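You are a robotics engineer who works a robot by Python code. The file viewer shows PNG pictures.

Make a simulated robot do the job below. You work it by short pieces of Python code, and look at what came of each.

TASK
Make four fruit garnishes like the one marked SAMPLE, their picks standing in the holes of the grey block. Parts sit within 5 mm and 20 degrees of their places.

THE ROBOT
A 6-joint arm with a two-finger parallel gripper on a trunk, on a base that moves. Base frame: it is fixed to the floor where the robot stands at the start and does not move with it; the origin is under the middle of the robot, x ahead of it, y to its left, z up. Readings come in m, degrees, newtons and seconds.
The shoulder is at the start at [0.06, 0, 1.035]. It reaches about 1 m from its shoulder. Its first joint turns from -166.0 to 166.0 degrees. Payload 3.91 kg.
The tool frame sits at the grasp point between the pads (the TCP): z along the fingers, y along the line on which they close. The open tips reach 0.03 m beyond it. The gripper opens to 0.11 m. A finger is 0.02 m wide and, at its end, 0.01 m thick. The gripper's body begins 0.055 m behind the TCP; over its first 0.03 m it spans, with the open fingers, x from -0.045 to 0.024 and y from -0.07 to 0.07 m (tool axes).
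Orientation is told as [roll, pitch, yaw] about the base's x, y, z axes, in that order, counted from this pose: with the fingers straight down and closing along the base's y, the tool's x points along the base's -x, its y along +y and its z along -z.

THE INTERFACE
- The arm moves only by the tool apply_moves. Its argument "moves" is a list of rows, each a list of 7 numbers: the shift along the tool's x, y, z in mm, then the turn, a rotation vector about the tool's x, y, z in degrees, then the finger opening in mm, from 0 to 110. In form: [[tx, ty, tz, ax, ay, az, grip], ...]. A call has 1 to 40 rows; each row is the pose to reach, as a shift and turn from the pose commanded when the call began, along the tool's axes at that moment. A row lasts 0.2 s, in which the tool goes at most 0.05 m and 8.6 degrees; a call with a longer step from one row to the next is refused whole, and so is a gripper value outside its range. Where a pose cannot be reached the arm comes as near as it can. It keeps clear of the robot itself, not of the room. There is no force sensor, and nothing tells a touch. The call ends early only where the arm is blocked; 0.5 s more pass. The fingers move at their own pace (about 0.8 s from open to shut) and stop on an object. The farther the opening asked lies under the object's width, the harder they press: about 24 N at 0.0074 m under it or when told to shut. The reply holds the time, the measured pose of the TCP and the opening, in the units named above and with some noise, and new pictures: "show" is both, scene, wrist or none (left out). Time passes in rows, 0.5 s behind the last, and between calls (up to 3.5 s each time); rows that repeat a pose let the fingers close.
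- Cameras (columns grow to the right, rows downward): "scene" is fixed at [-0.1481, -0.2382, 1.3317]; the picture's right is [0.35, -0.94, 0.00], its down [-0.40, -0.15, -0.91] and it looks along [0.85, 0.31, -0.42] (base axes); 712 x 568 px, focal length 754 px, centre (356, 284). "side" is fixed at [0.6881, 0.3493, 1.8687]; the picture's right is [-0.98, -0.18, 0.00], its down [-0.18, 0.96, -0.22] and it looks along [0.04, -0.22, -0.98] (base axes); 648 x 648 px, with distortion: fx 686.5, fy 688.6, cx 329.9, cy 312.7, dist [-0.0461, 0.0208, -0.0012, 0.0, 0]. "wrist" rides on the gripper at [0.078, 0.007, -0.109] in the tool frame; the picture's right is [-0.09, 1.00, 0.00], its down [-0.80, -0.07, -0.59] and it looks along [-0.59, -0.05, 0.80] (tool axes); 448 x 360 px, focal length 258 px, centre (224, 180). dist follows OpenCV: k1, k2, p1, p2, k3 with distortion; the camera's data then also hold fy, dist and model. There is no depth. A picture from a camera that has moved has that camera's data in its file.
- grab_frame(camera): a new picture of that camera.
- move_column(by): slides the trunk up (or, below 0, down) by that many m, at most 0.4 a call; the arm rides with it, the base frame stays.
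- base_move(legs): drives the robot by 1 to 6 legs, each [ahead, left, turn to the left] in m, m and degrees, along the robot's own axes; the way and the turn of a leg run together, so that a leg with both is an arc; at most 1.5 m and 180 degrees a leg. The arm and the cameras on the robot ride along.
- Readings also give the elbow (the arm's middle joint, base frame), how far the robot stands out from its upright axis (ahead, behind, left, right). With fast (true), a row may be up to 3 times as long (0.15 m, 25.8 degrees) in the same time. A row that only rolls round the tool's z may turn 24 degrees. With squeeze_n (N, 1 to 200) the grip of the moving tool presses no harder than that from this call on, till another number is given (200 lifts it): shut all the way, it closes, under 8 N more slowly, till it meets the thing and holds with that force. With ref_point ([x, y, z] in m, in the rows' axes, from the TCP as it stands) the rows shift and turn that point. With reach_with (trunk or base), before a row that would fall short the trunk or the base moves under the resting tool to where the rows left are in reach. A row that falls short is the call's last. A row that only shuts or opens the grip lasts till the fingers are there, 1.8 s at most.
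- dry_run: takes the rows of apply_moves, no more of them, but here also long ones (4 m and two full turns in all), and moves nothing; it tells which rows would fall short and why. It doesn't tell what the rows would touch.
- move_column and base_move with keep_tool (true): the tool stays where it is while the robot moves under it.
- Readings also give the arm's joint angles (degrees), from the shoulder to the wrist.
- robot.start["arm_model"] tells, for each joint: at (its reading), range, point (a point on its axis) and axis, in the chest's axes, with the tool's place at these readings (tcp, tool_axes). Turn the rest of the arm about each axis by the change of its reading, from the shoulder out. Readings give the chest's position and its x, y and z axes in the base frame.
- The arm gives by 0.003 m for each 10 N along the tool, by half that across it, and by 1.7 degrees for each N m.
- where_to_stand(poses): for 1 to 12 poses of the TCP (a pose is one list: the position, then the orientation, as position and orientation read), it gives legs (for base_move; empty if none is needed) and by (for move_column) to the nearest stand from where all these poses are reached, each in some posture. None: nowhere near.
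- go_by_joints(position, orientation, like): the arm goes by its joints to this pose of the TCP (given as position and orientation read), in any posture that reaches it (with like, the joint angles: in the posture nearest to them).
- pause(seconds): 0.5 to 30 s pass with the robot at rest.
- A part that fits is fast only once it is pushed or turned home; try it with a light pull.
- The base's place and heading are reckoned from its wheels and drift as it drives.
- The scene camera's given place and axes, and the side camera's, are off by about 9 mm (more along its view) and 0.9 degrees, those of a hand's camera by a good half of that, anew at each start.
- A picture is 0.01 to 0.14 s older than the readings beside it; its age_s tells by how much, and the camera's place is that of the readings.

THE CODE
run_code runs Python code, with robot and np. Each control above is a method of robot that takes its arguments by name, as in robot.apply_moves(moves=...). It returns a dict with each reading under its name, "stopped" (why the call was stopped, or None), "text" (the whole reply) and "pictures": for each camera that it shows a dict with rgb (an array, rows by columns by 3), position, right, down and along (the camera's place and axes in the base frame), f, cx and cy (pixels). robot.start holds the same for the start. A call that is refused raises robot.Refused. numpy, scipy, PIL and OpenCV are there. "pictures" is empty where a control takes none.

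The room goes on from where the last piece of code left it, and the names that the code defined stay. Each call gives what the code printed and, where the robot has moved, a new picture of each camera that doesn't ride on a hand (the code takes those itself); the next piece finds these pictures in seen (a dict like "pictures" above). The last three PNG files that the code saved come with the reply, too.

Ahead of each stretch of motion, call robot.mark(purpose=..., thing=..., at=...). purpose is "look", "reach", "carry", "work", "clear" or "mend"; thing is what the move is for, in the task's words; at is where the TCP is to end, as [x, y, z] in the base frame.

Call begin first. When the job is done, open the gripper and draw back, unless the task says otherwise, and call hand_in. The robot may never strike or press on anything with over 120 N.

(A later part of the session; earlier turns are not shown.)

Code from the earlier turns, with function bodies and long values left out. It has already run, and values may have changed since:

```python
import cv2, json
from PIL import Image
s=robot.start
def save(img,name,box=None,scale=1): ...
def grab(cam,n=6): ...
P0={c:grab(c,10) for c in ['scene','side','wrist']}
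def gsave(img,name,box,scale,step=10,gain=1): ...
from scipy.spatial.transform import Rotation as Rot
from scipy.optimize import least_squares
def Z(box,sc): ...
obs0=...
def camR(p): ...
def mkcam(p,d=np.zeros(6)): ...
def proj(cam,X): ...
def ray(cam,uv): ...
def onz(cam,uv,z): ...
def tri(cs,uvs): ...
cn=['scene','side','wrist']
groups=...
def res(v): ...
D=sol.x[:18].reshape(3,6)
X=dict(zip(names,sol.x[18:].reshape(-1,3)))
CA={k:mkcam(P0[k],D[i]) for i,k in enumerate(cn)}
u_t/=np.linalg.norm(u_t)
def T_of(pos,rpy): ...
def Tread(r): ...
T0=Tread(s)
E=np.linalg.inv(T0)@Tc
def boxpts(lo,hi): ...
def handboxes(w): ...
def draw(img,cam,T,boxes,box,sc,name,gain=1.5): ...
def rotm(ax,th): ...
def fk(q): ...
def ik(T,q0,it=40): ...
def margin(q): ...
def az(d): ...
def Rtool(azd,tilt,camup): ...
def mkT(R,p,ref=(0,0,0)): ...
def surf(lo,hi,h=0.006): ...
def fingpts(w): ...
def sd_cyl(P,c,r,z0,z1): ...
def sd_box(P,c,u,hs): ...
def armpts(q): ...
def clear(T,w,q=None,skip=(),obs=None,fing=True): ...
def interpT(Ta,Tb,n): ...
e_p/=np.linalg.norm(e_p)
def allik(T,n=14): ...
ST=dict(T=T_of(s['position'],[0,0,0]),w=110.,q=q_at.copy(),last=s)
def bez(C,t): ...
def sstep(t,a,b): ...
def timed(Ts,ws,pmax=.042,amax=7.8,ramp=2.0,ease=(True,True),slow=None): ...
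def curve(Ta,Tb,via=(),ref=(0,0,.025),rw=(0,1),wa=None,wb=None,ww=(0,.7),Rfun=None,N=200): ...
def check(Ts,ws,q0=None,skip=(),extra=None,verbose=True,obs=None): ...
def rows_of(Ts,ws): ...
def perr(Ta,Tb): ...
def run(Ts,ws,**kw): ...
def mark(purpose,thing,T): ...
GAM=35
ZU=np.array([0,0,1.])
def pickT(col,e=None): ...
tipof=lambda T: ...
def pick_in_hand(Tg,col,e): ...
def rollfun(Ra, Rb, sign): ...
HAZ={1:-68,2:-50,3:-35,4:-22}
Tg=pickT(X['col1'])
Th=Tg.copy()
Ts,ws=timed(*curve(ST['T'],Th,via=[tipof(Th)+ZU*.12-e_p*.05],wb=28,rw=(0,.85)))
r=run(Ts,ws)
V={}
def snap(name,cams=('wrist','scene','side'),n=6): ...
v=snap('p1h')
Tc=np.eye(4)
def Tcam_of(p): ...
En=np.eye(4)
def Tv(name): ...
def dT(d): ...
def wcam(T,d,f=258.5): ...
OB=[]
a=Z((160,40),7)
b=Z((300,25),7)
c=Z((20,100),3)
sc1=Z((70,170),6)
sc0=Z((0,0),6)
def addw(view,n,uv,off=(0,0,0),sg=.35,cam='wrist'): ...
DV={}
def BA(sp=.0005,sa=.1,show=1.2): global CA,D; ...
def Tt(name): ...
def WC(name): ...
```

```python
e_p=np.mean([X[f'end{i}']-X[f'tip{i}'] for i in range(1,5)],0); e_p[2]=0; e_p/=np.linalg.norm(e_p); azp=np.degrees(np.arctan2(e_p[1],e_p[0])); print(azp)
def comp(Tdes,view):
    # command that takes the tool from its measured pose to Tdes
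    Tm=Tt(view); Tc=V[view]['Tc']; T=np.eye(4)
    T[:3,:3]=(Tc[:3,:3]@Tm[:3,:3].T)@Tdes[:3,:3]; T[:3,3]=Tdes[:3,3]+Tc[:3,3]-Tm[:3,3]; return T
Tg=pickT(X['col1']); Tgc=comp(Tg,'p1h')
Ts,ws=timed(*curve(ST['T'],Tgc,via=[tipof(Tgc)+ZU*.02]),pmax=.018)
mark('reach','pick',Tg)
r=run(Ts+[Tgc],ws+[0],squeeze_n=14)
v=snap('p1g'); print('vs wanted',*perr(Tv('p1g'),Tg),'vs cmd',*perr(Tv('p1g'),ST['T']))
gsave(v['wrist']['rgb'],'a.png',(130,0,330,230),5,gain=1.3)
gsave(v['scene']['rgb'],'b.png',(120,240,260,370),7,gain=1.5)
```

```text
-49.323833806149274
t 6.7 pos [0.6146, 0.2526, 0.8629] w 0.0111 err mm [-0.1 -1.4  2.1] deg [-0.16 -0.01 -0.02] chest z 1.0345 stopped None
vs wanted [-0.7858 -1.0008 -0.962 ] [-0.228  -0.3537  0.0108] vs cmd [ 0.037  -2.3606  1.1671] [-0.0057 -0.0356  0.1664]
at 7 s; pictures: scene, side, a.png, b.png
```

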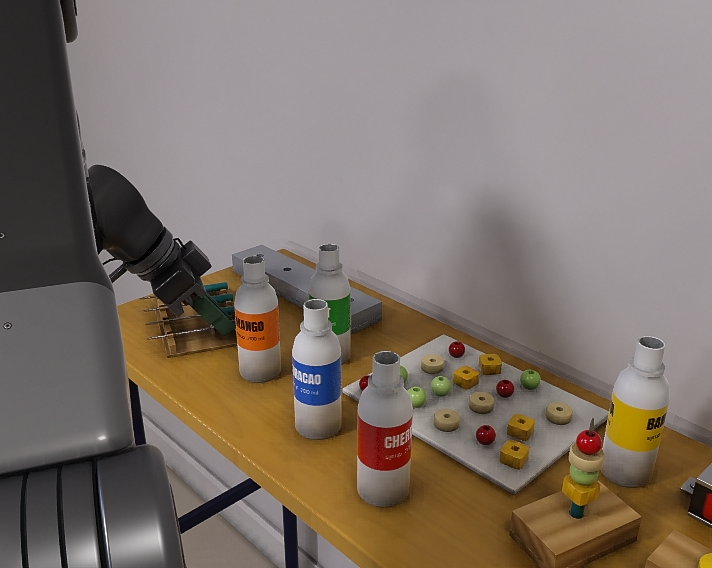

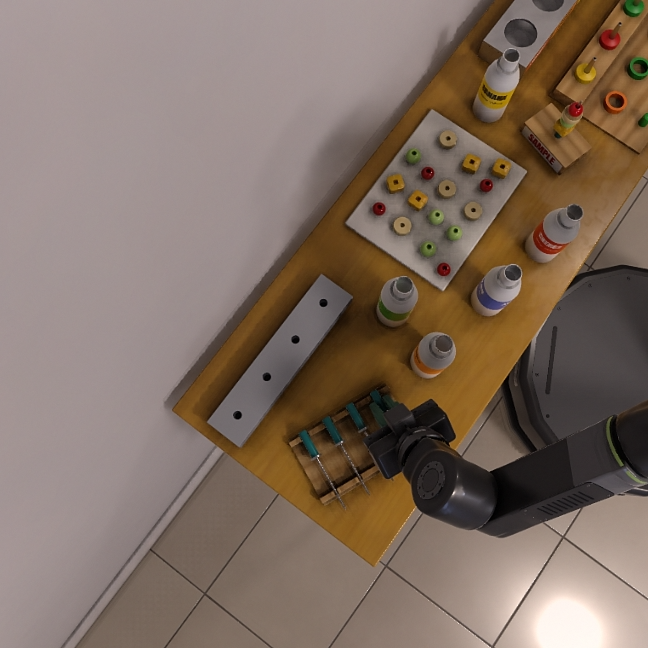

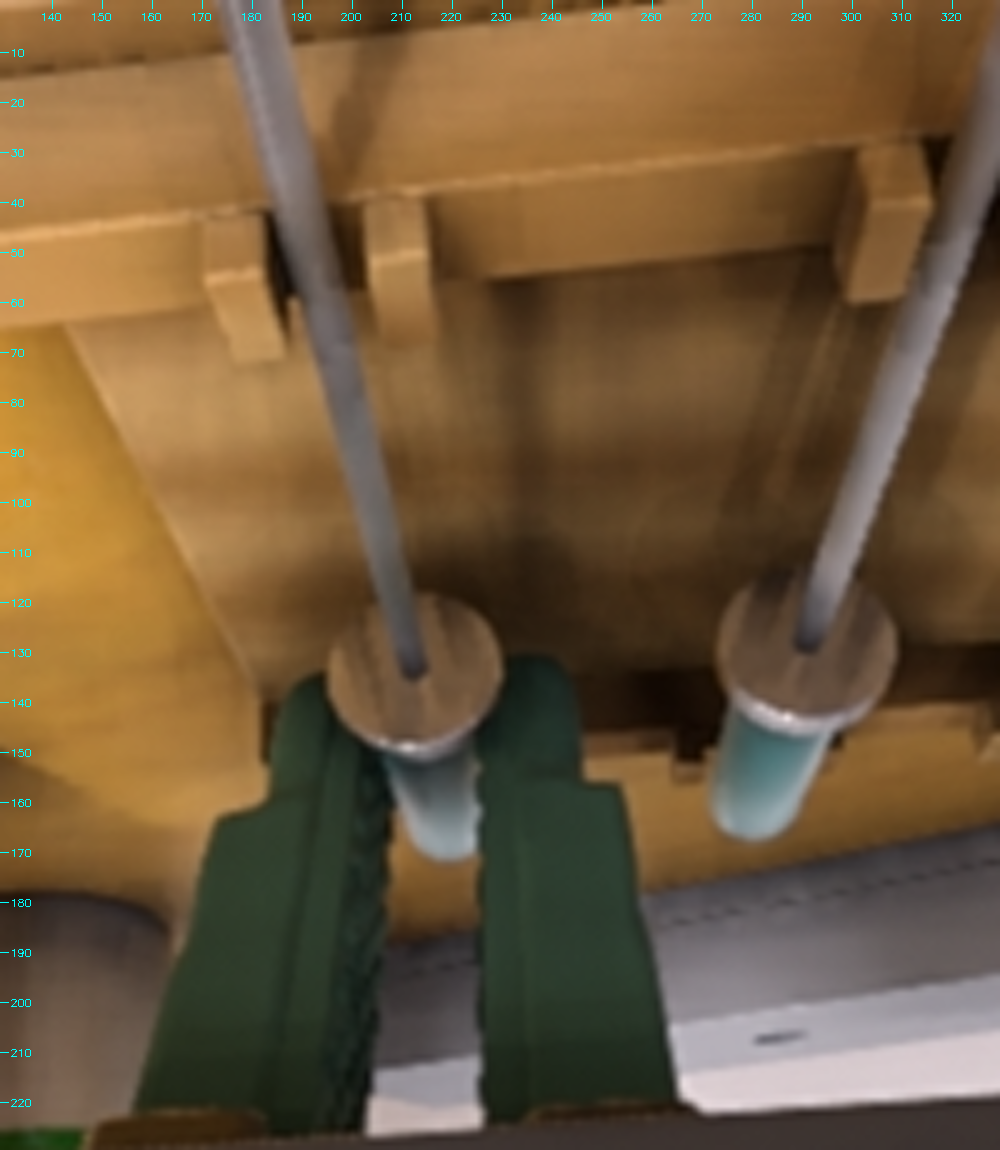

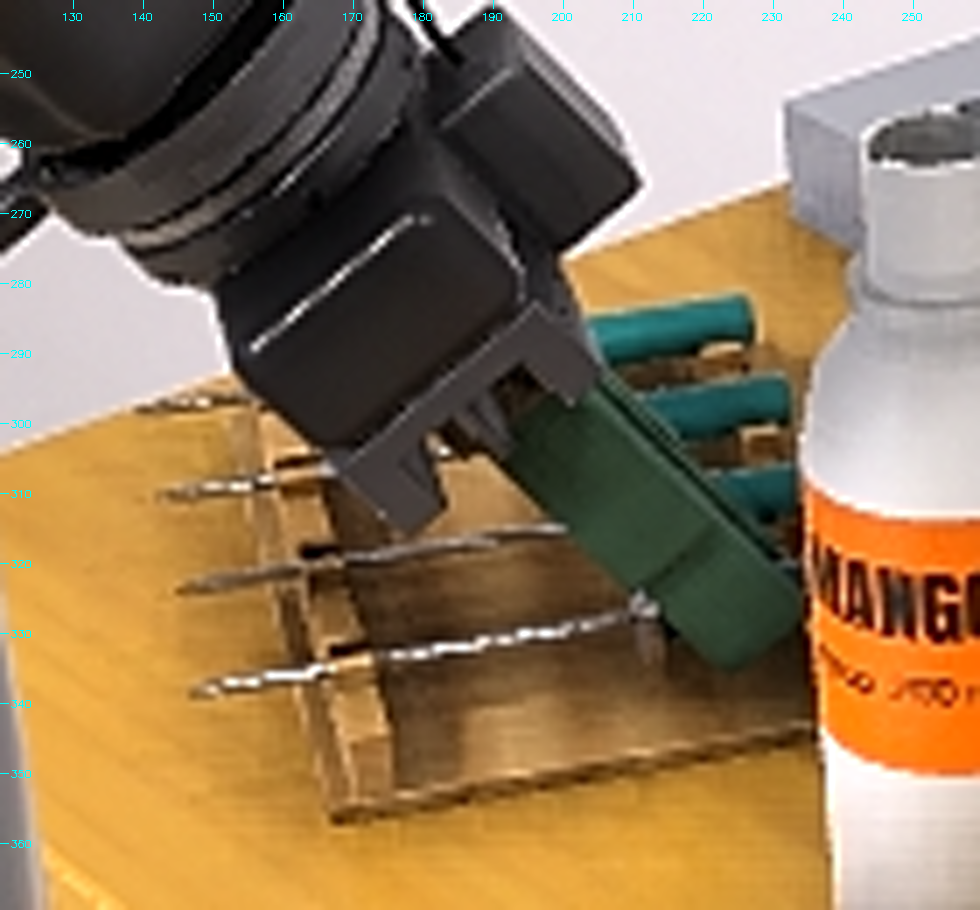

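```python
def Tv(name):
    A=Tcam_of(V[name]['wrist'])@np.linalg.inv(En); B=V[name]['T']
    return mkT(Rot.from_matrix([A[:3,:3],B[:3,:3]]).mean().as_matrix(),(A[:3,3]+B[:3,3])/2)
a=Z((130,0),5); sc1=Z((120,240),7)
addw('p1g','col2',a(809,640),-e_p*.0015,.4); addw('p1g','H1',a(779,1039),sg=.3); addw('p1g','end2',a(751,840),ZU*.0058,.7)
addw('p1g','TOOL',sc1(728,672),(.01,-.0136,.03),1,'scene')
DV={}; BA(sp=.0004,sa=.08)
for n in ['start','p1h','p1g']: print(n,'fit vs cmd',*perr(Tt(n),V[n]['Tc']))
c_,a_=pick_in_hand(Tt('p1g'),X['col1'],e_p); print(c_,a_, (np.linalg.inv(Tt('p1g'))@np.r_[X['col1'],1]))
I4=np.eye(4); WT=wcam(I4,D[2])
print('pred cf',proj(WT,c_-a_*.0015),'obs',a(413,665)); up_t=np.array([-a_[2],0,a_[0]]); print(up_t)
print('pred endtop',proj(WT,c_+a_*.0413+up_t*.0058),'obs',a(448,860))
print([np.linalg.norm(X[f'end{i}']-X[f'col{i}']) for i in range(1,5)],[np.linalg.norm(X[f'tip{i}']-X[f'col{i}']) for i in range(1,5)])
def carry_pick(i,c_,a_,hover=.012):
    endp=c_+a_*.0415; held=np.array([c_+a_*t for t in np.linspace(-.087,.042,20)])
    R=Rtool(HAZ[i],90-GAM,True); R=Rot.align_vectors([[0,0,-1.]],[R@a_])[0].as_matrix()@R
    Tp=mkT(R,X[f'H{i}']+ZU*hover,endp); Tg=ST['T']; p0=Tg[:3,:3]@c_+Tg[:3,3]
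    Ts,ws=timed(*curve(Tg,Tp,via=[p0+ZU*.07,p0+ZU*.16+u_t*.02,X[f'H{i}']+ZU*.15-az(HAZ[i])*.01],ref=c_,rw=(.10,.9),Rfun=rollfun(Tg[:3,:3],Tp[:3,:3],-1)))
    check(Ts,[11]*len(Ts),extra=held,skip=['table'])
    print(np.array([(T[:3,:3]@c_+T[:3,3]-p0)*1000 for T in Ts[:4]]).round(1).tolist())
    return Ts,ws,Tp
Ts,ws,Tp=carry_pick(1,c_,a_)
```

```text
cost 460.5 n 182
[[-0.36 -5.4  -1.55 -0.94 -0.35 -0.38]
 [ 2.86 -0.8   7.18  0.19  0.17 -0.2 ]
 [ 4.51 -1.72  4.34 -0.39 -0.1   0.12]]
  p1g [ 0.34 -0.19 -0.25] [ 0.08 -0.12  0.08]
  p1h [-0.14  0.28  0.07] [-0.08  0.1  -0.07]
  start [-0.11 -0.24  0.06] [ 0.   -0.01  0.02]
  res wrist start tip4 [ 1.4 -0.1]
  res wrist start botG [0.7 1.5]
  res wrist p1h TOOL [-1.4 -0.1]
  res wrist p1h TOOL [1.1 2.2]
  res wrist start TOOL [-1.3  1.7]
  res scene p1h TOOL [-0.1 -1.7]
  res scene start TOOL [-1.3  0.4]
  res wrist p1g H1 [-54.7   6.5]
start fit vs cmd [ 0.4394 -0.4476 -0.2086] [-0.0847  0.081  -0.0166]
p1h fit vs cmd [ 0.7243 -1.5632  2.2737] [0.2665 0.3225 0.256 ]
p1g fit vs cmd [-0.4703 -1.6641  1.6556] [-0.1848 -0.0823 -0.0427]
[0.014  0.     0.0189] [-0.8134  0.      0.5817] [0.014  0.001  0.0189 1.    ]
pred cf [213.2012 133.9859] obs (212.6, 133.0)
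[-0.5817  0.     -0.8134]
pred endtop [220.8305 171.4184] obs (219.6, 172.0)
[np.float64(0.041382374871669896), np.float64(0.04163652439275751), np.float64(0.04101894325835605), np.float64(0.04163560000554921)] [np.float64(0.08629523702004942), np.float64(0.08614832542580565), np.float64(0.08588550471076503), np.float64(0.08549377807213206)]
rows 26 clear (29.3, 'block', 25) held (13.3, 'block', 25) jmargin 39 sv 0.094 dq 8.8 qend [-28.  68.  60. -58.  73. -55.]
[[0.1, 0.2, 13.1], [1.6, 0.3, 36.9], [3.6, -0.5, 51.7], [6.0, -1.9, 63.6]]
at 7 s; pictures: none, as the robot has not moved
```

```python
OB=[(o[0],o[1],'H2')+o[3:] if (o[1]=='p1g' and o[2]=='H1') else o for o in OB]
BA(sp=.0004,sa=.08,show=1.8)
c_,a_=pick_in_hand(Tt('p1g'),X['col1'],e_p)
Ts,ws,Tp=carry_pick(1,c_,a_,hover=.014)
held=np.array([c_+a_*t for t in np.linspace(-.087,.042,20)])
ck=check(Ts,[11]*len(Ts),extra=held,skip=['table','block'])
assert ck['held'][0]>18 and ck['clear'][0]>20
mark('carry','pick',mkT(Tp[:3,:3],Tp[:3,3]-ZU*.027))
r=run(Ts,ws)
v=snap('p1a'); print('vs cmd',*perr(Tv('p1a'),ST['T']))
gsave(v['wrist']['rgb'],'a.png',(0,0,448,260),3,step=20)
gsave(v['wrist']['rgb'],'b.png',(160,100,280,220),8,gain=1.4)
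```

```text
cost 52.5 n 182
[[-1.51 -5.06 -0.28 -0.93 -0.32 -0.33]
 [ 2.59 -0.69  8.49  0.18  0.24 -0.12]
 [ 4.38 -1.43  4.39 -0.29 -0.07  0.15]]
  p1g [0.27 0.11 0.17] [-0.01  0.03 -0.03]
  p1h [ 0.01 -0.04 -0.39] [-0.01  0.01  0.02]
  start [-0.17 -0.31  0.02] [ 0.03 -0.05  0.04]
  res wrist p1h TOOL [1.2 2.3]
rows 25 clear (31.5, 'block', 24) held (16.2, 'block', 24) jmargin 39 sv 0.094 dq 9.1 qend [-28.  68.  61. -58.  73. -54.]
[[0.2, 0.2, 13.6], [1.6, 0.3, 37.7], [3.7, -0.6, 52.9], [6.3, -2.2, 65.0]]
rows 25 clear (34.2, 'botG', 24) held (45.1, 'botO', 12) jmargin 39 sv 0.094 dq 9.1 qend [-28.  68.  61. -58.  73. -54.]
t 12.3 pos [0.7286, 0.1255, 0.9027] w 0.011 err mm [-0.1 -1.2 -0. ] deg [-0.11  0.21  0.17] chest z 1.0348 stopped None
vs cmd [ 0.45   -1.3597  0.2271] [-0.0608  0.2172  0.1737]
at 12 s; pictures: scene, side, a.png, b.png
```

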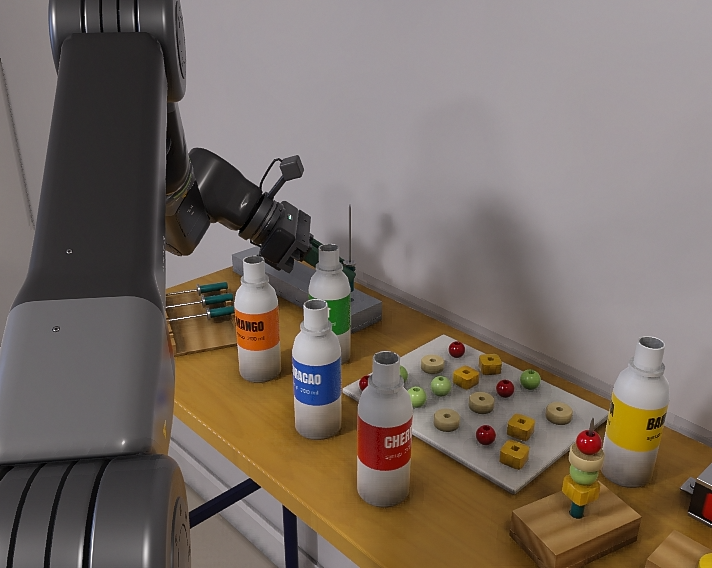

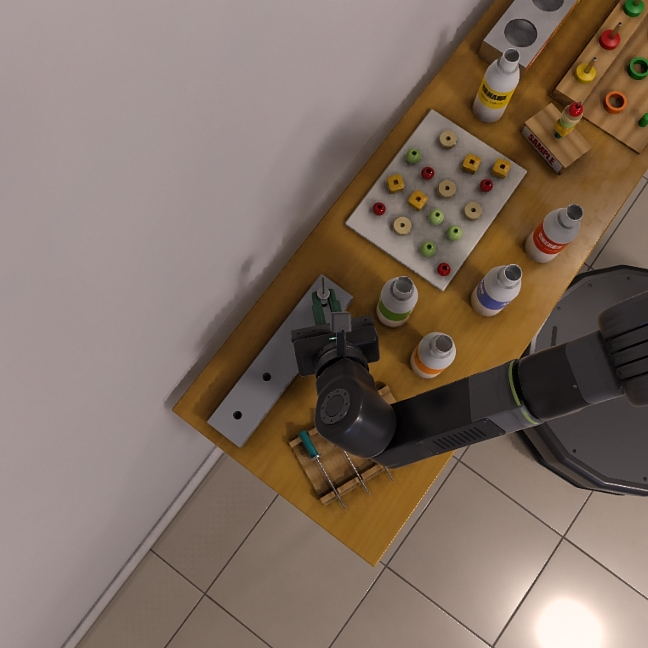

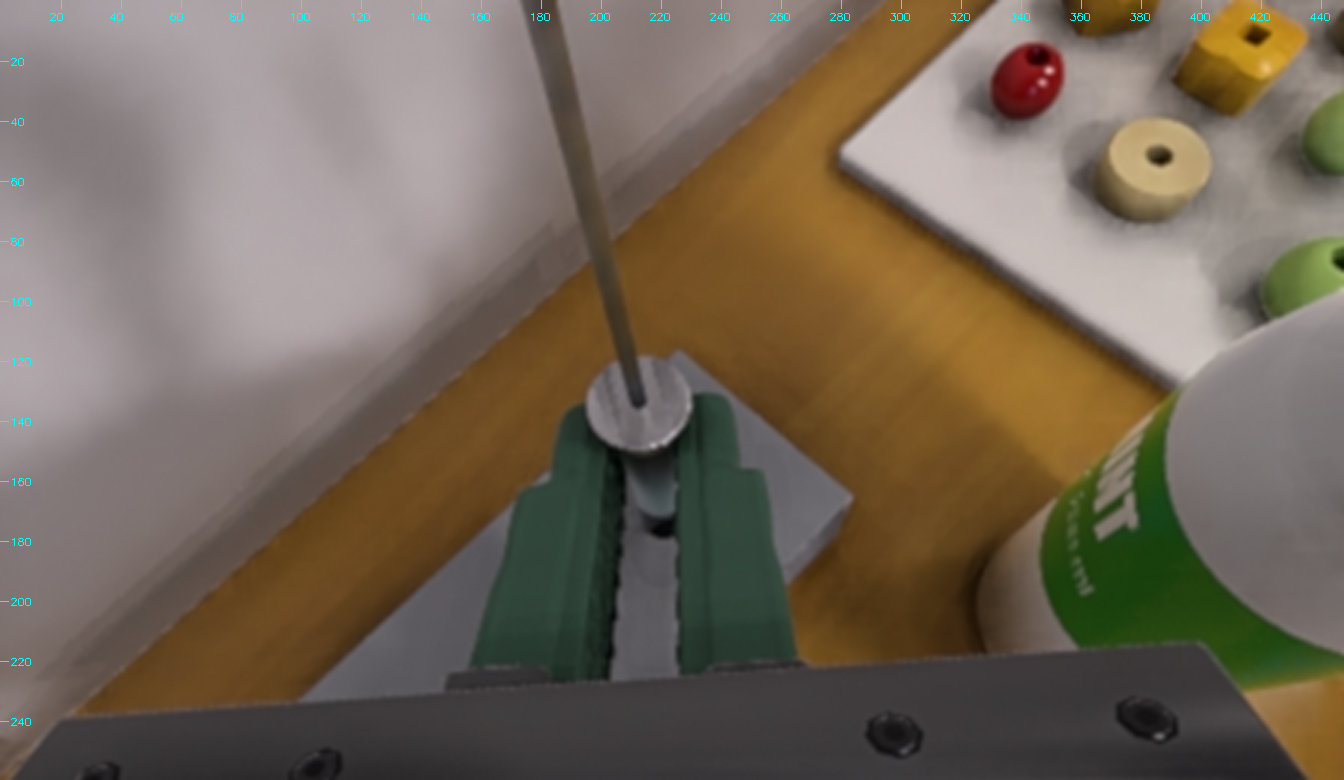

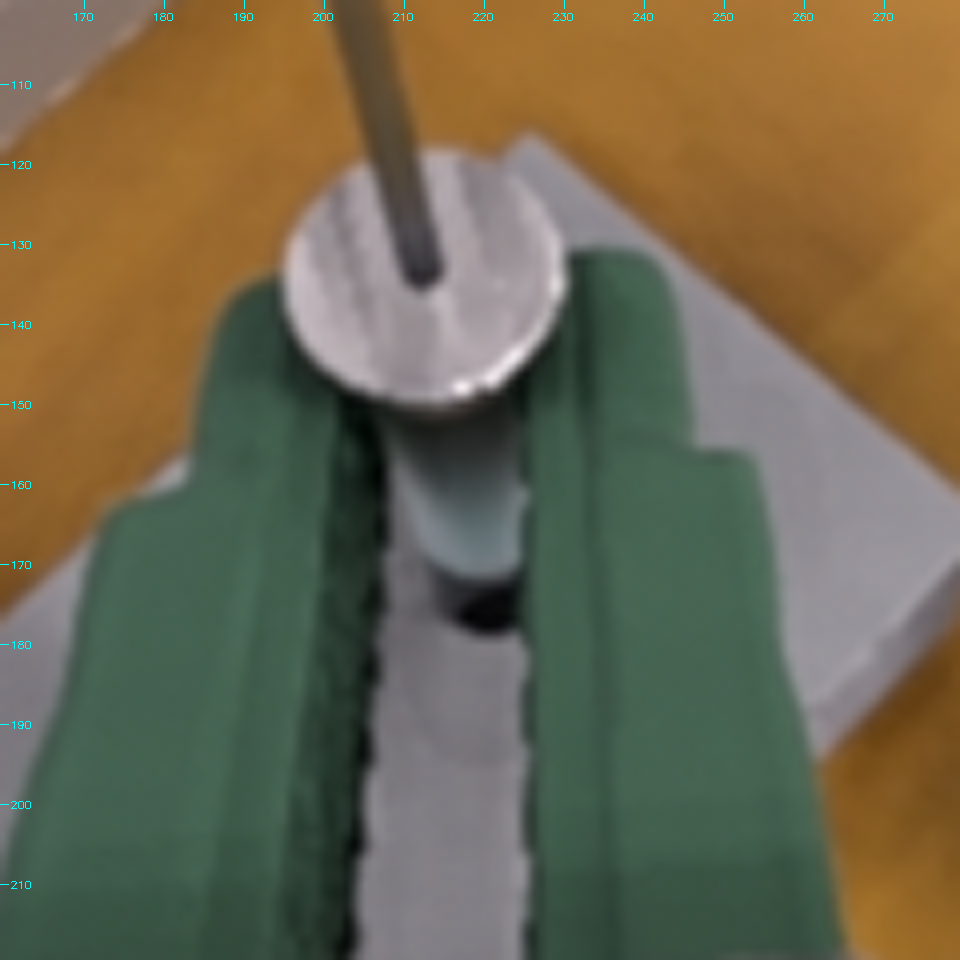

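```python
gsave(v['wrist']['rgb'],'a.png',(265,0,448,200),6,gain=1.2)
gsave(v['side']['rgb'],'b.png',(295,262,360,337),14,gain=1.4)
gsave(v['scene']['rgb'],'c.png',(300,195,400,335),8,gain=1.3)
T=Tt('p1a')
for nm,p in [('cf',c_-a_*.0015),('tip',c_-a_*.086),('end',c_+a_*.0415)]:
    Pw=T[:3,:3]@p+T[:3,3]; print(nm,Pw,proj(CA['side'],Pw),proj(CA['scene'],Pw),proj(WC('p1a'),Pw))
print(X['H1'],proj(WC('p1a'),X['H1']))
```

```text
cf [0.7377 0.1043 0.9056] [322.8124 292.4483] [350.7502 262.8342] [213.1889 134.5217]
tip [0.7381 0.1043 0.9901] [322.2065 276.3097] [350.7537 204.969 ] [166.8957 -55.4604]
end [0.7376 0.1042 0.8626] [323.0835 299.6679] [350.7486 290.7365] [220.4495 164.3187]
[0.7372 0.1056 0.8484] [221.9275 173.1697]
at 12 s; pictures: a.png, b.png, c.png
```

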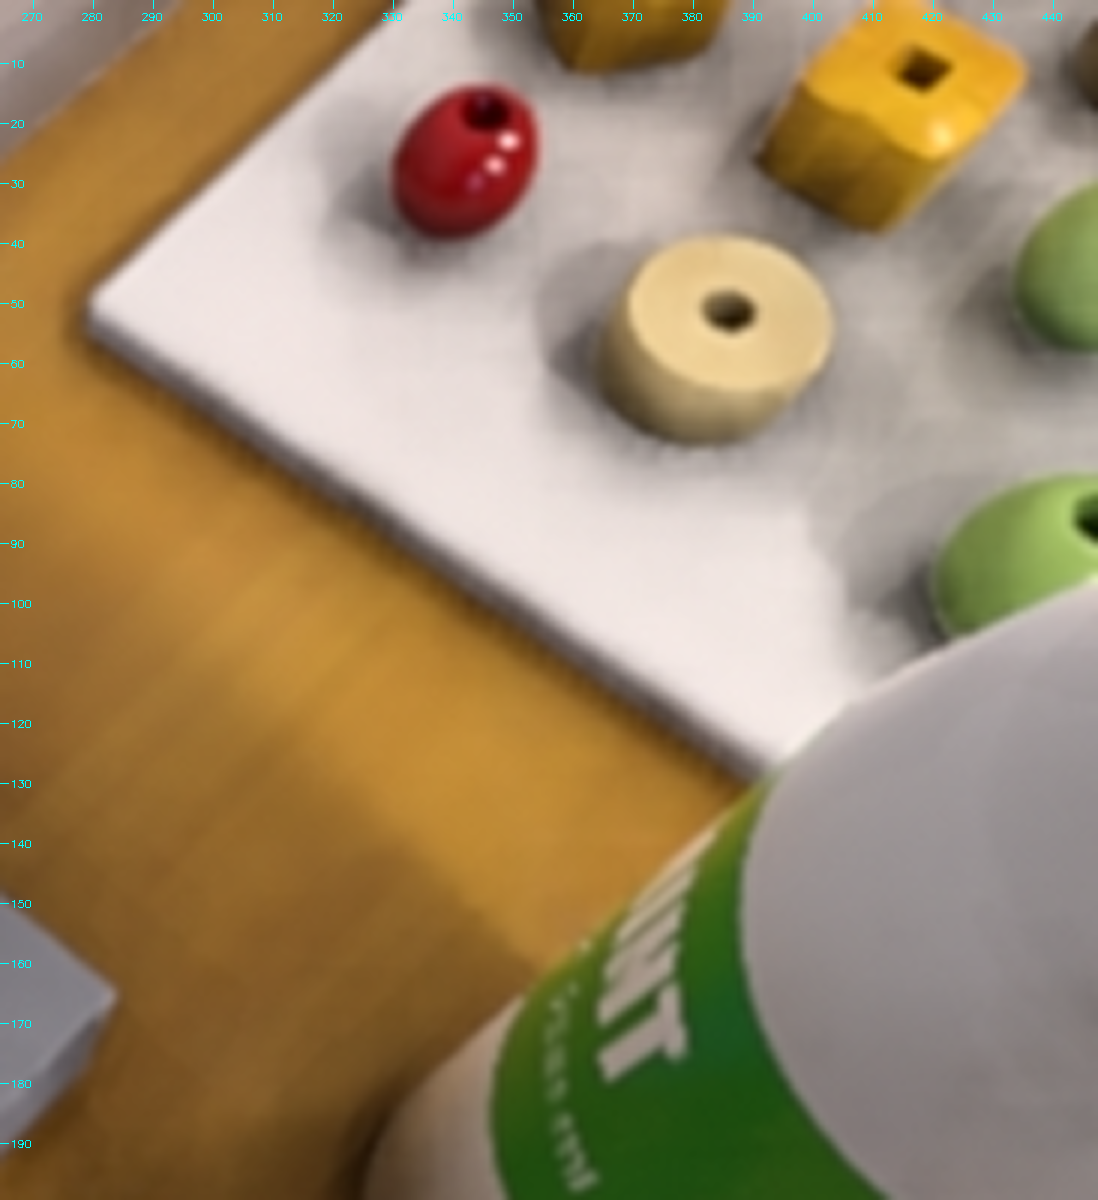

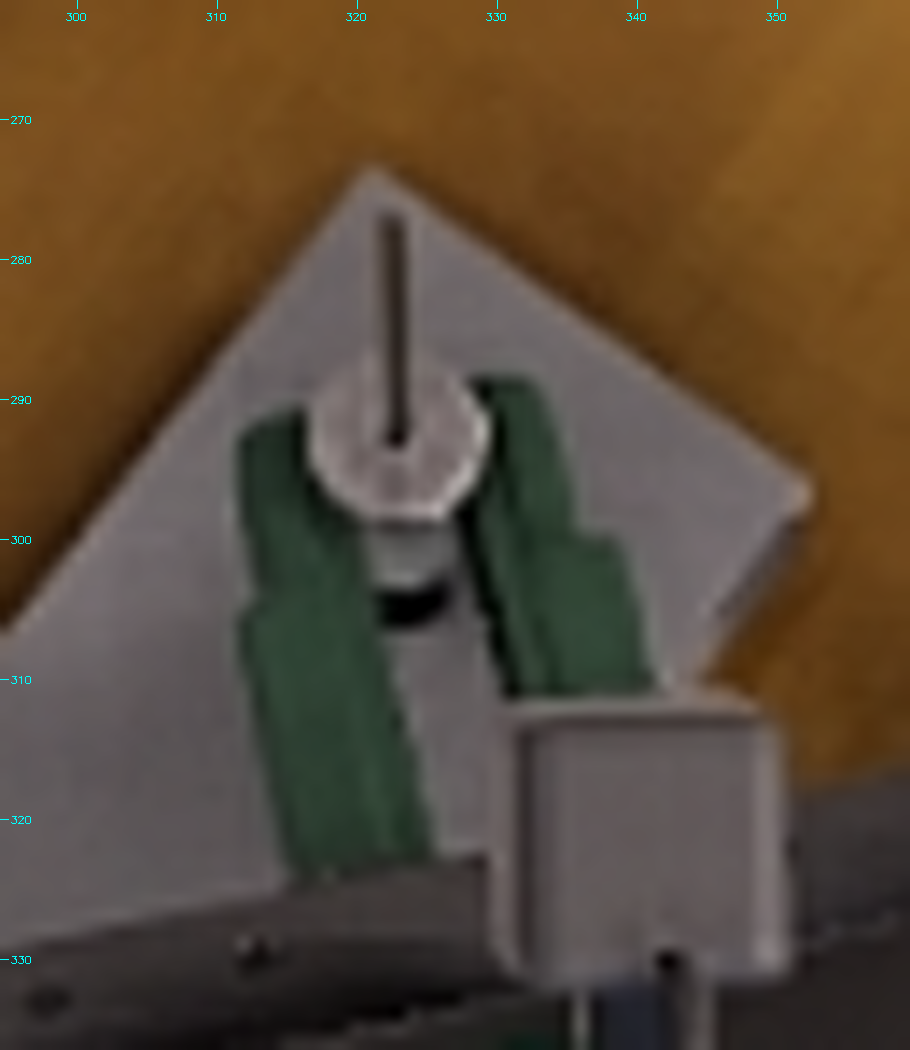

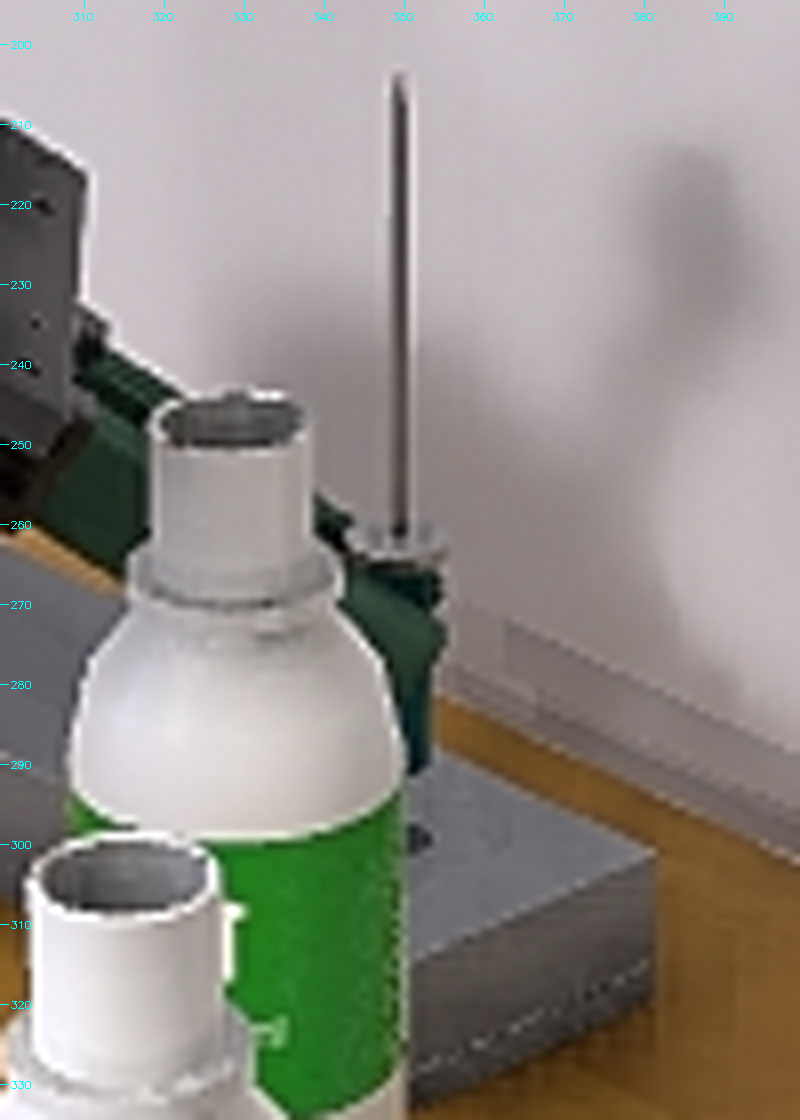

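```python
from scipy.ndimage import map_coordinates, gaussian_filter1d
def samp(img,uv): return np.stack([map_coordinates(img[...,k],[uv[...,1]-.5,uv[...,0]-.5],order=3,mode='nearest') for k in range(img.shape[2])],-1)
def edges(img,pts,nrm,rg=2.5,wv=None):
    ts=np.arange(-rg-.5,rg+.51,.125); S=samp(img,pts[:,None,:]+nrm[:,None,:]*ts[None,:,None])
    G=gaussian_filter1d(S,3,axis=1,order=1,mode='nearest')*8
    g=np.linalg.norm(G,axis=2) if wv is None else G@np.array(wv,float)
    g=g[:,4:-4]; t=ts[4:-4]; k=g.argmax(1); ok=(k>0)&(k<len(t)-1); k=np.clip(k,1,len(t)-2); i=np.arange(len(k))
    den=g[i,k-1]-2*g[i,k]+g[i,k+1]; o=t[k]+.125*.5*(g[i,k-1]-g[i,k+1])/np.where(np.abs(den)<1e-9,-1e-9,den)
    return o,np.where(ok,g[i,k],0)
def circ(c,n,r,th):
    n=np.asarray(n,float); u=np.cross(n,[0,1.,0]) if abs(n[1])<.9 else np.cross(n,[1.,0,0]); u/=np.linalg.norm(u); w=np.cross(n,u)
    return c+r*(np.cos(th)[:,None]*u+np.sin(th)[:,None]*w)
def fitcirc(img,cam,c,n,r,rg=2.5,wv=None,arc=None,fixr=False,sphere=False,minG=4,d0=(0,0),it=3):
    # returns image point of the circle's centre, radius, rms, n points; arc: image angles (deg, 0=right, 90=down)
    d=np.array(d0,float); th=np.linspace(0,2*np.pi,72,endpoint=False)
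    for k in range(it):
        def model(r_):
            if sphere:
                vv=c-cam['t']; L=np.linalg.norm(vv); vv=vv/L
                return proj(cam,circ(c-vv*r_*r_/L,vv,r_*np.sqrt(1-r_*r_/L/L),th))
            return proj(cam,circ(c,n,r_,th))
        p=model(r); dp=(model(r+1e-4)-p)/1e-4; tg=np.roll(p,-1,0)-np.roll(p,1,0); nr=np.c_[tg[:,1],-tg[:,0]]; nr/=np.linalg.norm(nr,axis=1)[:,None]
        nr*=np.sign((nr*dp).sum(1))[:,None]; ang=np.degrees(np.arctan2(nr[:,1],nr[:,0]))
        o,g=edges(img,p+d,nr,rg if k==0 else max(1.2,rg*.6),wv); m=g>minG
        if arc is not None: m&=np.any([((ang-a0)%360)<=(a1-a0) for a0,a1 in arc],0)
        H,W=img.shape[:2]; m&=((p+d)[:,0]>2)&((p+d)[:,0]<W-2)&((p+d)[:,1]>2)&((p+d)[:,1]<H-2)
        if m.sum()<6: return None
        A=(nr if fixr else np.c_[nr,(nr*dp).sum(1)*1e-3])[m]; y=o[m]; w=np.sqrt(np.minimum(g[m]/np.median(g[m]),1.3)); w0=w.copy()
        for _ in range(8):
            x=np.linalg.lstsq(A*w[:,None],y*w,rcond=None)[0]; e=y-A@x; w=w0/np.sqrt(1+(e/.3)**2)
        d+=x[:2]
        if not fixr: r+=x[2]*1e-3
    return dict(uv=proj(cam,c)+d,r=r,rms=float(np.sqrt(np.average(e**2,weights=w**2))),n=int(m.sum()),pts=(p+d-x[:2]+nr*o[:,None])[m],d=d)
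LUM=(.33,.33,.33)
for i in range(1,5):
    f=fitcirc(P0['side']['rgb'],CA['side'],X[f'H{i}'],ZU,.0062,wv=LUM); print('side hole',i,f['uv'],round(f['r']*2000,2),round(f['rms'],2),obs0[f'H{i}']['side'])
    OB=[o for o in OB if not(o[0]=='side' and o[2]==f'H{i}')]; addw('start',f'H{i}',f['uv'],sg=.12,cam='side')
f=fitcirc(P0['scene']['rgb'],CA['scene'],X['H3'],ZU,.0062,wv=LUM,rg=1.5); print('scene H3',f['uv'],f['r']*2000,obs0['H3']['scene'])
OB=[o for o in OB if not(o[0]=='scene' and o[2]=='H3')]; addw('start','H3',f['uv'],sg=.15,cam='scene')
T=Tt('p1a'); W=lambda p:T[:3,:3]@p+T[:3,3]; im=v['wrist']['rgb']; C=WC('p1a')
fc=fitcirc(im,C,W(c_-a_*.0015),ZU,.009,arc=[(-200,-90),(-40,20)]); print('collar',fc['uv'],fc['r']*2000,fc['rms'])
fs=fitcirc(v['side']['rgb'],CA['side'],W(c_-a_*.0015),ZU,.009,rg=1.5,wv=(-.5,0,-.5),arc=[(-30,210)]); print('collar side',fs['uv'],fs['r']*2000,fs['rms'])
fe=fitcirc(im,C,W(c_+a_*.0415),ZU,.0058,arc=[(50,150)],fixr=True); print('end',fe['uv'],fe['rms'],fe['n'])
fh=fitcirc(im,C,X['H1'],ZU,.0062,arc=[(55,185)],fixr=True,wv=LUM); print('hole',fh['uv'],fh['rms'],fh['n'])
def showpts(img,box,sc,name,ptsl,gain=1.3):
    im=np.clip(img[box[1]:box[3],box[0]:box[2]]*gain,0,255).astype(np.uint8); im=np.ascontiguousarray(cv2.resize(im,None,fx=sc,fy=sc,interpolation=cv2.INTER_CUBIC))
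    for k,pts in enumerate(ptsl):
        for p in np.atleast_2d(pts): cv2.circle(im,tuple(int(round(x)) for x in (p-box[:2])*sc-.5),1,[(255,0,0),(0,255,255),(255,255,0),(255,0,255),(0,0,255),(0,255,0)][k%6],-1)
    if name: Image.fromarray(im).save(name)
    return im
showpts(im,(185,110,245,190),12,'a.png',[fc['pts'],fe['pts'],fh['pts']],1.8)
# handle width in the first close view
Ch=WC('p1h')
for i in (1,2):
    Pm=np.array([X[f'col{i}']+e_p*t for t in np.linspace(.015,.036,12)]); vv=Pm-Ch['t']; sd=np.cross(vv,e_p); sd/=np.linalg.norm(sd,axis=1)[:,None]; out=[]
    for sg in (1,-1):
        p=proj(Ch,Pm+sg*sd*.0058); dn=(proj(Ch,Pm+sg*sd*.0068)-p); tg=p[-1]-p[0]; nr=np.array([tg[1],-tg[0]])/np.linalg.norm(tg); nr=nr*np.sign(dn[0]@nr)
        o,g=edges(V['p1h']['wrist']['rgb'],p,np.tile(nr,(12,1)),2.5,(0,0,-1)); out.append(5.8+np.median(o/(dn@nr)))
    print('handle',out,sum(out))
```

```text
side hole 1 [323.4758 302.9533] 12.44 0.1 (323.4, 302.8)
side hole 2 [295.4708 339.5532] 12.32 0.08 (295.4, 339.4)
side hole 3 [266.8627 376.9017] 12.32 0.08 (266.8, 376.8)
side hole 4 [237.5587 415.1519] 12.33 0.1 (237.4, 415.0)
scene H3 [287.325 269.378] 12.16941069606644 (287.6, 269.2)
collar [212.9686 134.0347] 18.33291525920983 0.1307113660606325
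collar side [323.4426 293.0488] 18.606558652897967 0.12291204382444088
end [220.4673 164.2491] 0.15304830316119988 20
hole [221.843  171.2525] 0.1586643128354404 25
handle [np.float64(6.152198013815932), np.float64(6.251231279425088)] 12.40342929324102
handle [np.float64(6.371501724326265), np.float64(6.131636440289357)] 12.503138164615622
at 12 s; pictures: a.png
```

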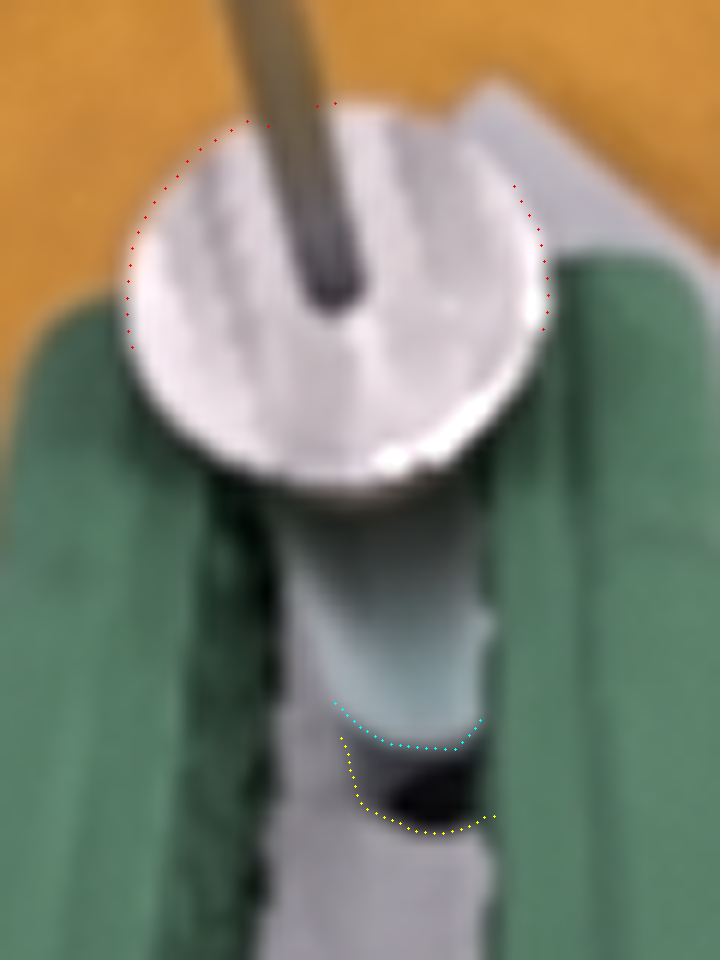

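```python
a=Z((265,0),6); b=Z((160,100),8); sb=Z((295,262),14); sc1=Z((300,195),8)
addw('p1a','B1',b(530,131),sg=.6); addw('p1a','R1',a(487,110),sg=.6); addw('p1a','Ba1',a(729,311),sg=.3); addw('p1a','C2',a(924,69),sg=.4); addw('p1a','PL1',a(88,303),sg=.8)
X['B2']=onz(CA['side'],sb(815,490),X['B1'][2]); groups[0].append('B2'); addw('p1a','B2',sb(815,490),sg=.4,cam='side'); addw('p1a','B2',a(120,994),sg=.5)
addw('p1a','H1',fh['uv']+[0,-.1],sg=.3)
def line_x(img,x0,rows,hw=4,dark=True):
    out=[]
    for y in rows:
        xs=np.arange(int(round(x0))-hw,int(round(x0))+hw); L=img[y,xs].mean(1); bg=np.linspace(L[0],L[-1],len(L)); w=np.maximum((bg-L) if dark else (L-bg),0)
        out.append(((xs+.5)*w).sum()/w.sum())
    return np.array(out)
rows=np.arange(208,258); lx=line_x(v['scene']['rgb'],350,rows,5); pf=np.polyfit(rows+.5,lx,1); print('scene shaft x at tip, collar',np.polyval(pf,[204,261.5]))
rows=np.arange(277,286); print('side shaft',line_x(v['side']['rgb'],322.5,rows,3))
# hole H1 in the scene camera: its right edge, from the start picture
f=fitcirc(P0['scene']['rgb'],CA['scene'],X['H1'],ZU,.0061,wv=LUM,rg=1.5,arc=[(-75,75)],fixr=True); print('scene H1',f['uv'],proj(CA['scene'],X['H1']),obs0['H1']['scene'])
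X['k1cf']=W(c_-a_*.0015); X['k1tip']=W(c_-a_*.086)
addw('p1a','k1cf',fc['uv'],sg=.25); addw('p1a','k1cf',fs['uv']+[0,-.1],sg=.15,cam='side'); addw('p1a','k1cf',(np.polyval(pf,261.5),261.5),sg=.3,cam='scene')
addw('p1a','k1tip',(np.polyval(pf,204),203.6),sg=.4,cam='scene'); addw('p1a','k1tip',sb(390,205),sg=.4,cam='side')
BA(sp=.0004,sa=.08,show=.8)
for n in ['H1','k1cf','k1tip']: print(n,X[n])
ax=X['k1cf']-X['k1tip']; print(np.linalg.norm(ax)); ax/=np.linalg.norm(ax); print('axis',ax)
T=Tt('p1a'); print('from grasp model: cf',W(c_-a_*.0015),'axis',T[:3,:3]@a_, 'cf in tool',np.linalg.inv(T)@np.r_[X['k1cf'],1],c_-a_*.0015)
for n in ['start','p1h','p1g','p1a']: print(n,'fit vs cmd',*perr(Tt(n),V[n]['Tc']))
for L in (.0425,.043,.0435): print(L,proj(WC('p1a'),X['k1cf']+ax*L),proj(WC('p1a'),X['k1cf']+T[:3,:3]@a_*L),fe['uv'])
```

```text
scene shaft x at tip, collar [350.0277 349.9371]
side shaft [322.8083 322.9546 323.0213 323.0609 323.1045 323.1314 323.1598 323.1843 323.2079]
scene H1 [349.7534 299.9847] [349.7516 299.6777] (350.2, 299.8)
cost 62.0 n 200
[[-0.83 -3.71 -2.18 -0.84 -0.3  -0.4 ]
 [ 2.7  -0.23  7.19  0.25  0.19 -0.13]
 [ 4.27 -1.57  3.82 -0.37 -0.04  0.19]]
  p1a [ 0.05 -0.01 -0.29] [-0.03 -0.04  0.03]
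  p1g [0.36 0.1  0.32] [-0.01  0.04 -0.04]
  p1h [-0.11 -0.03 -0.27] [-0.01  0.03  0.  ]
  start [-0.13 -0.38  0.05] [ 0.04 -0.04  0.04]
  res scene start B3 [-0.9  0.4]
  res wrist start tip4 [ 1.3 -0.1]
  res wrist start tip2 [-0.5  0.9]
  res wrist start col2 [ 0.5 -0.9]
  res wrist start col1 [ 0.6 -1.2]
  res side start botG [ 0.9 -0.2]
  res scene start botG [0.1 0.9]
  res wrist start botG [0.7 1.5]
  res side start botY [ 0.1 -1. ]
  res side start SB2 [-0.9 -0.4]
  res wrist p1h TOOL [ 1.1 -0.8]
  res wrist p1h TOOL [-1.3 -0.1]
  res wrist p1h TOOL [1.3 2.2]
  res wrist start TOOL [0.9 0.5]
  res wrist start TOOL [-1.6  1.5]
  res scene p1h TOOL [-0.5 -1.8]
  res scene start TOOL [-0.9 -0.9]
  res scene start TOOL [-1.   0.2]
  res scene p1g TOOL [-0.2 -0.9]
H1 [0.7377 0.1049 0.8484]
k1cf [0.7375 0.1048 0.9074]
k1tip [0.7378 0.1045 0.9924]
0.08498211937587563
axis [-0.004   0.0034 -1.    ]
from grasp model: cf [0.7377 0.1044 0.9058] axis [-0.0039 -0.0004 -1.    ] cf in tool [0.0165 0.     0.0158 1.    ] [0.0154 0.     0.017 ]
start fit vs cmd [ 0.4565 -0.5882 -0.2022] [-0.1248  0.0496 -0.0444]
p1h fit vs cmd [ 0.3473 -1.6016  2.53  ] [0.1972 0.2895 0.1551]
p1g fit vs cmd [-0.0428 -1.7157  1.1789] [-0.0632  0.0135  0.1111]
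p1a fit vs cmd [ 0.3826 -1.1623  0.4425] [-0.0209  0.224   0.1345]
0.0425 [220.1929 163.8143] [220.2651 163.5999] [220.4673 164.2491]
0.043 [220.2577 164.0846] [220.3306 163.8681] [220.4673 164.2491]
0.0435 [220.3222 164.3534] [220.3957 164.1349] [220.4673 164.2491]
at 12 s; pictures: none, as the robot has not moved
```

```python
def shifted(T,d): T=T.copy(); T[:3,3]+=np.asarray(d,float); return T
Tb=ST['T'].copy(); d=np.array([.00045,.0002,-.0135])
r=run([shifted(Tb,d*[1,1,.55]),shifted(Tb,d*[1,1,.9]),shifted(Tb,d)],[0,0,0])
v=snap('p1b'); print('vs cmd',*perr(Tv('p1b'),ST['T']))
im=v['wrist']['rgb']
Pc=X['k1cf']+d
fs=fitcirc(v['side']['rgb'],CA['side'],Pc,ZU,.009,rg=1.5,wv=(-.5,0,-.5),arc=[(-30,210)]); print('collar side',fs['uv'],fs['r']*2000,fs['rms'],'pred',proj(CA['side'],Pc),'over hole',proj(CA['side'],np.r_[X['H1'][:2],Pc[2]]))
rows=np.arange(217,266); lx=line_x(v['scene']['rgb'],350,rows,5); pf=np.polyfit(rows+.5,lx,1); print('scene shaft x at tip, collar',np.polyval(pf,[213,270.5]),'over hole',proj(CA['scene'],np.r_[X['H1'][:2],Pc[2]]))
A_=showpts(im,(185,110,245,190),10,None,[],1.8); B_=showpts(v['side']['rgb'],(309,274,339,314),20,None,[],1.8); C_=showpts(v['scene']['rgb'],(335,265,365,305),20,None,[],1.5)
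Image.fromarray(np.hstack([A_,B_,C_])).save('a.png')
```

```text
t 13.3 pos [0.7304, 0.1248, 0.8904] w 0.011 err mm [ 1.3 -2.1  1.2] deg [0.12 0.17 0.14] chest z 1.0348 stopped None
vs cmd [ 1.3555 -1.7236  0.5299] [0.0073 0.1456 0.1274]
collar side [322.6773 294.7582] 18.363340995661208 0.1214919971338289 pred [323.1216 295.5157] over hole [323.3009 295.4413]
scene shaft x at tip, collar [350.9886 350.7121] over hole [349.6559 270.5981]
at 13 s; pictures: scene, side, a.png
```

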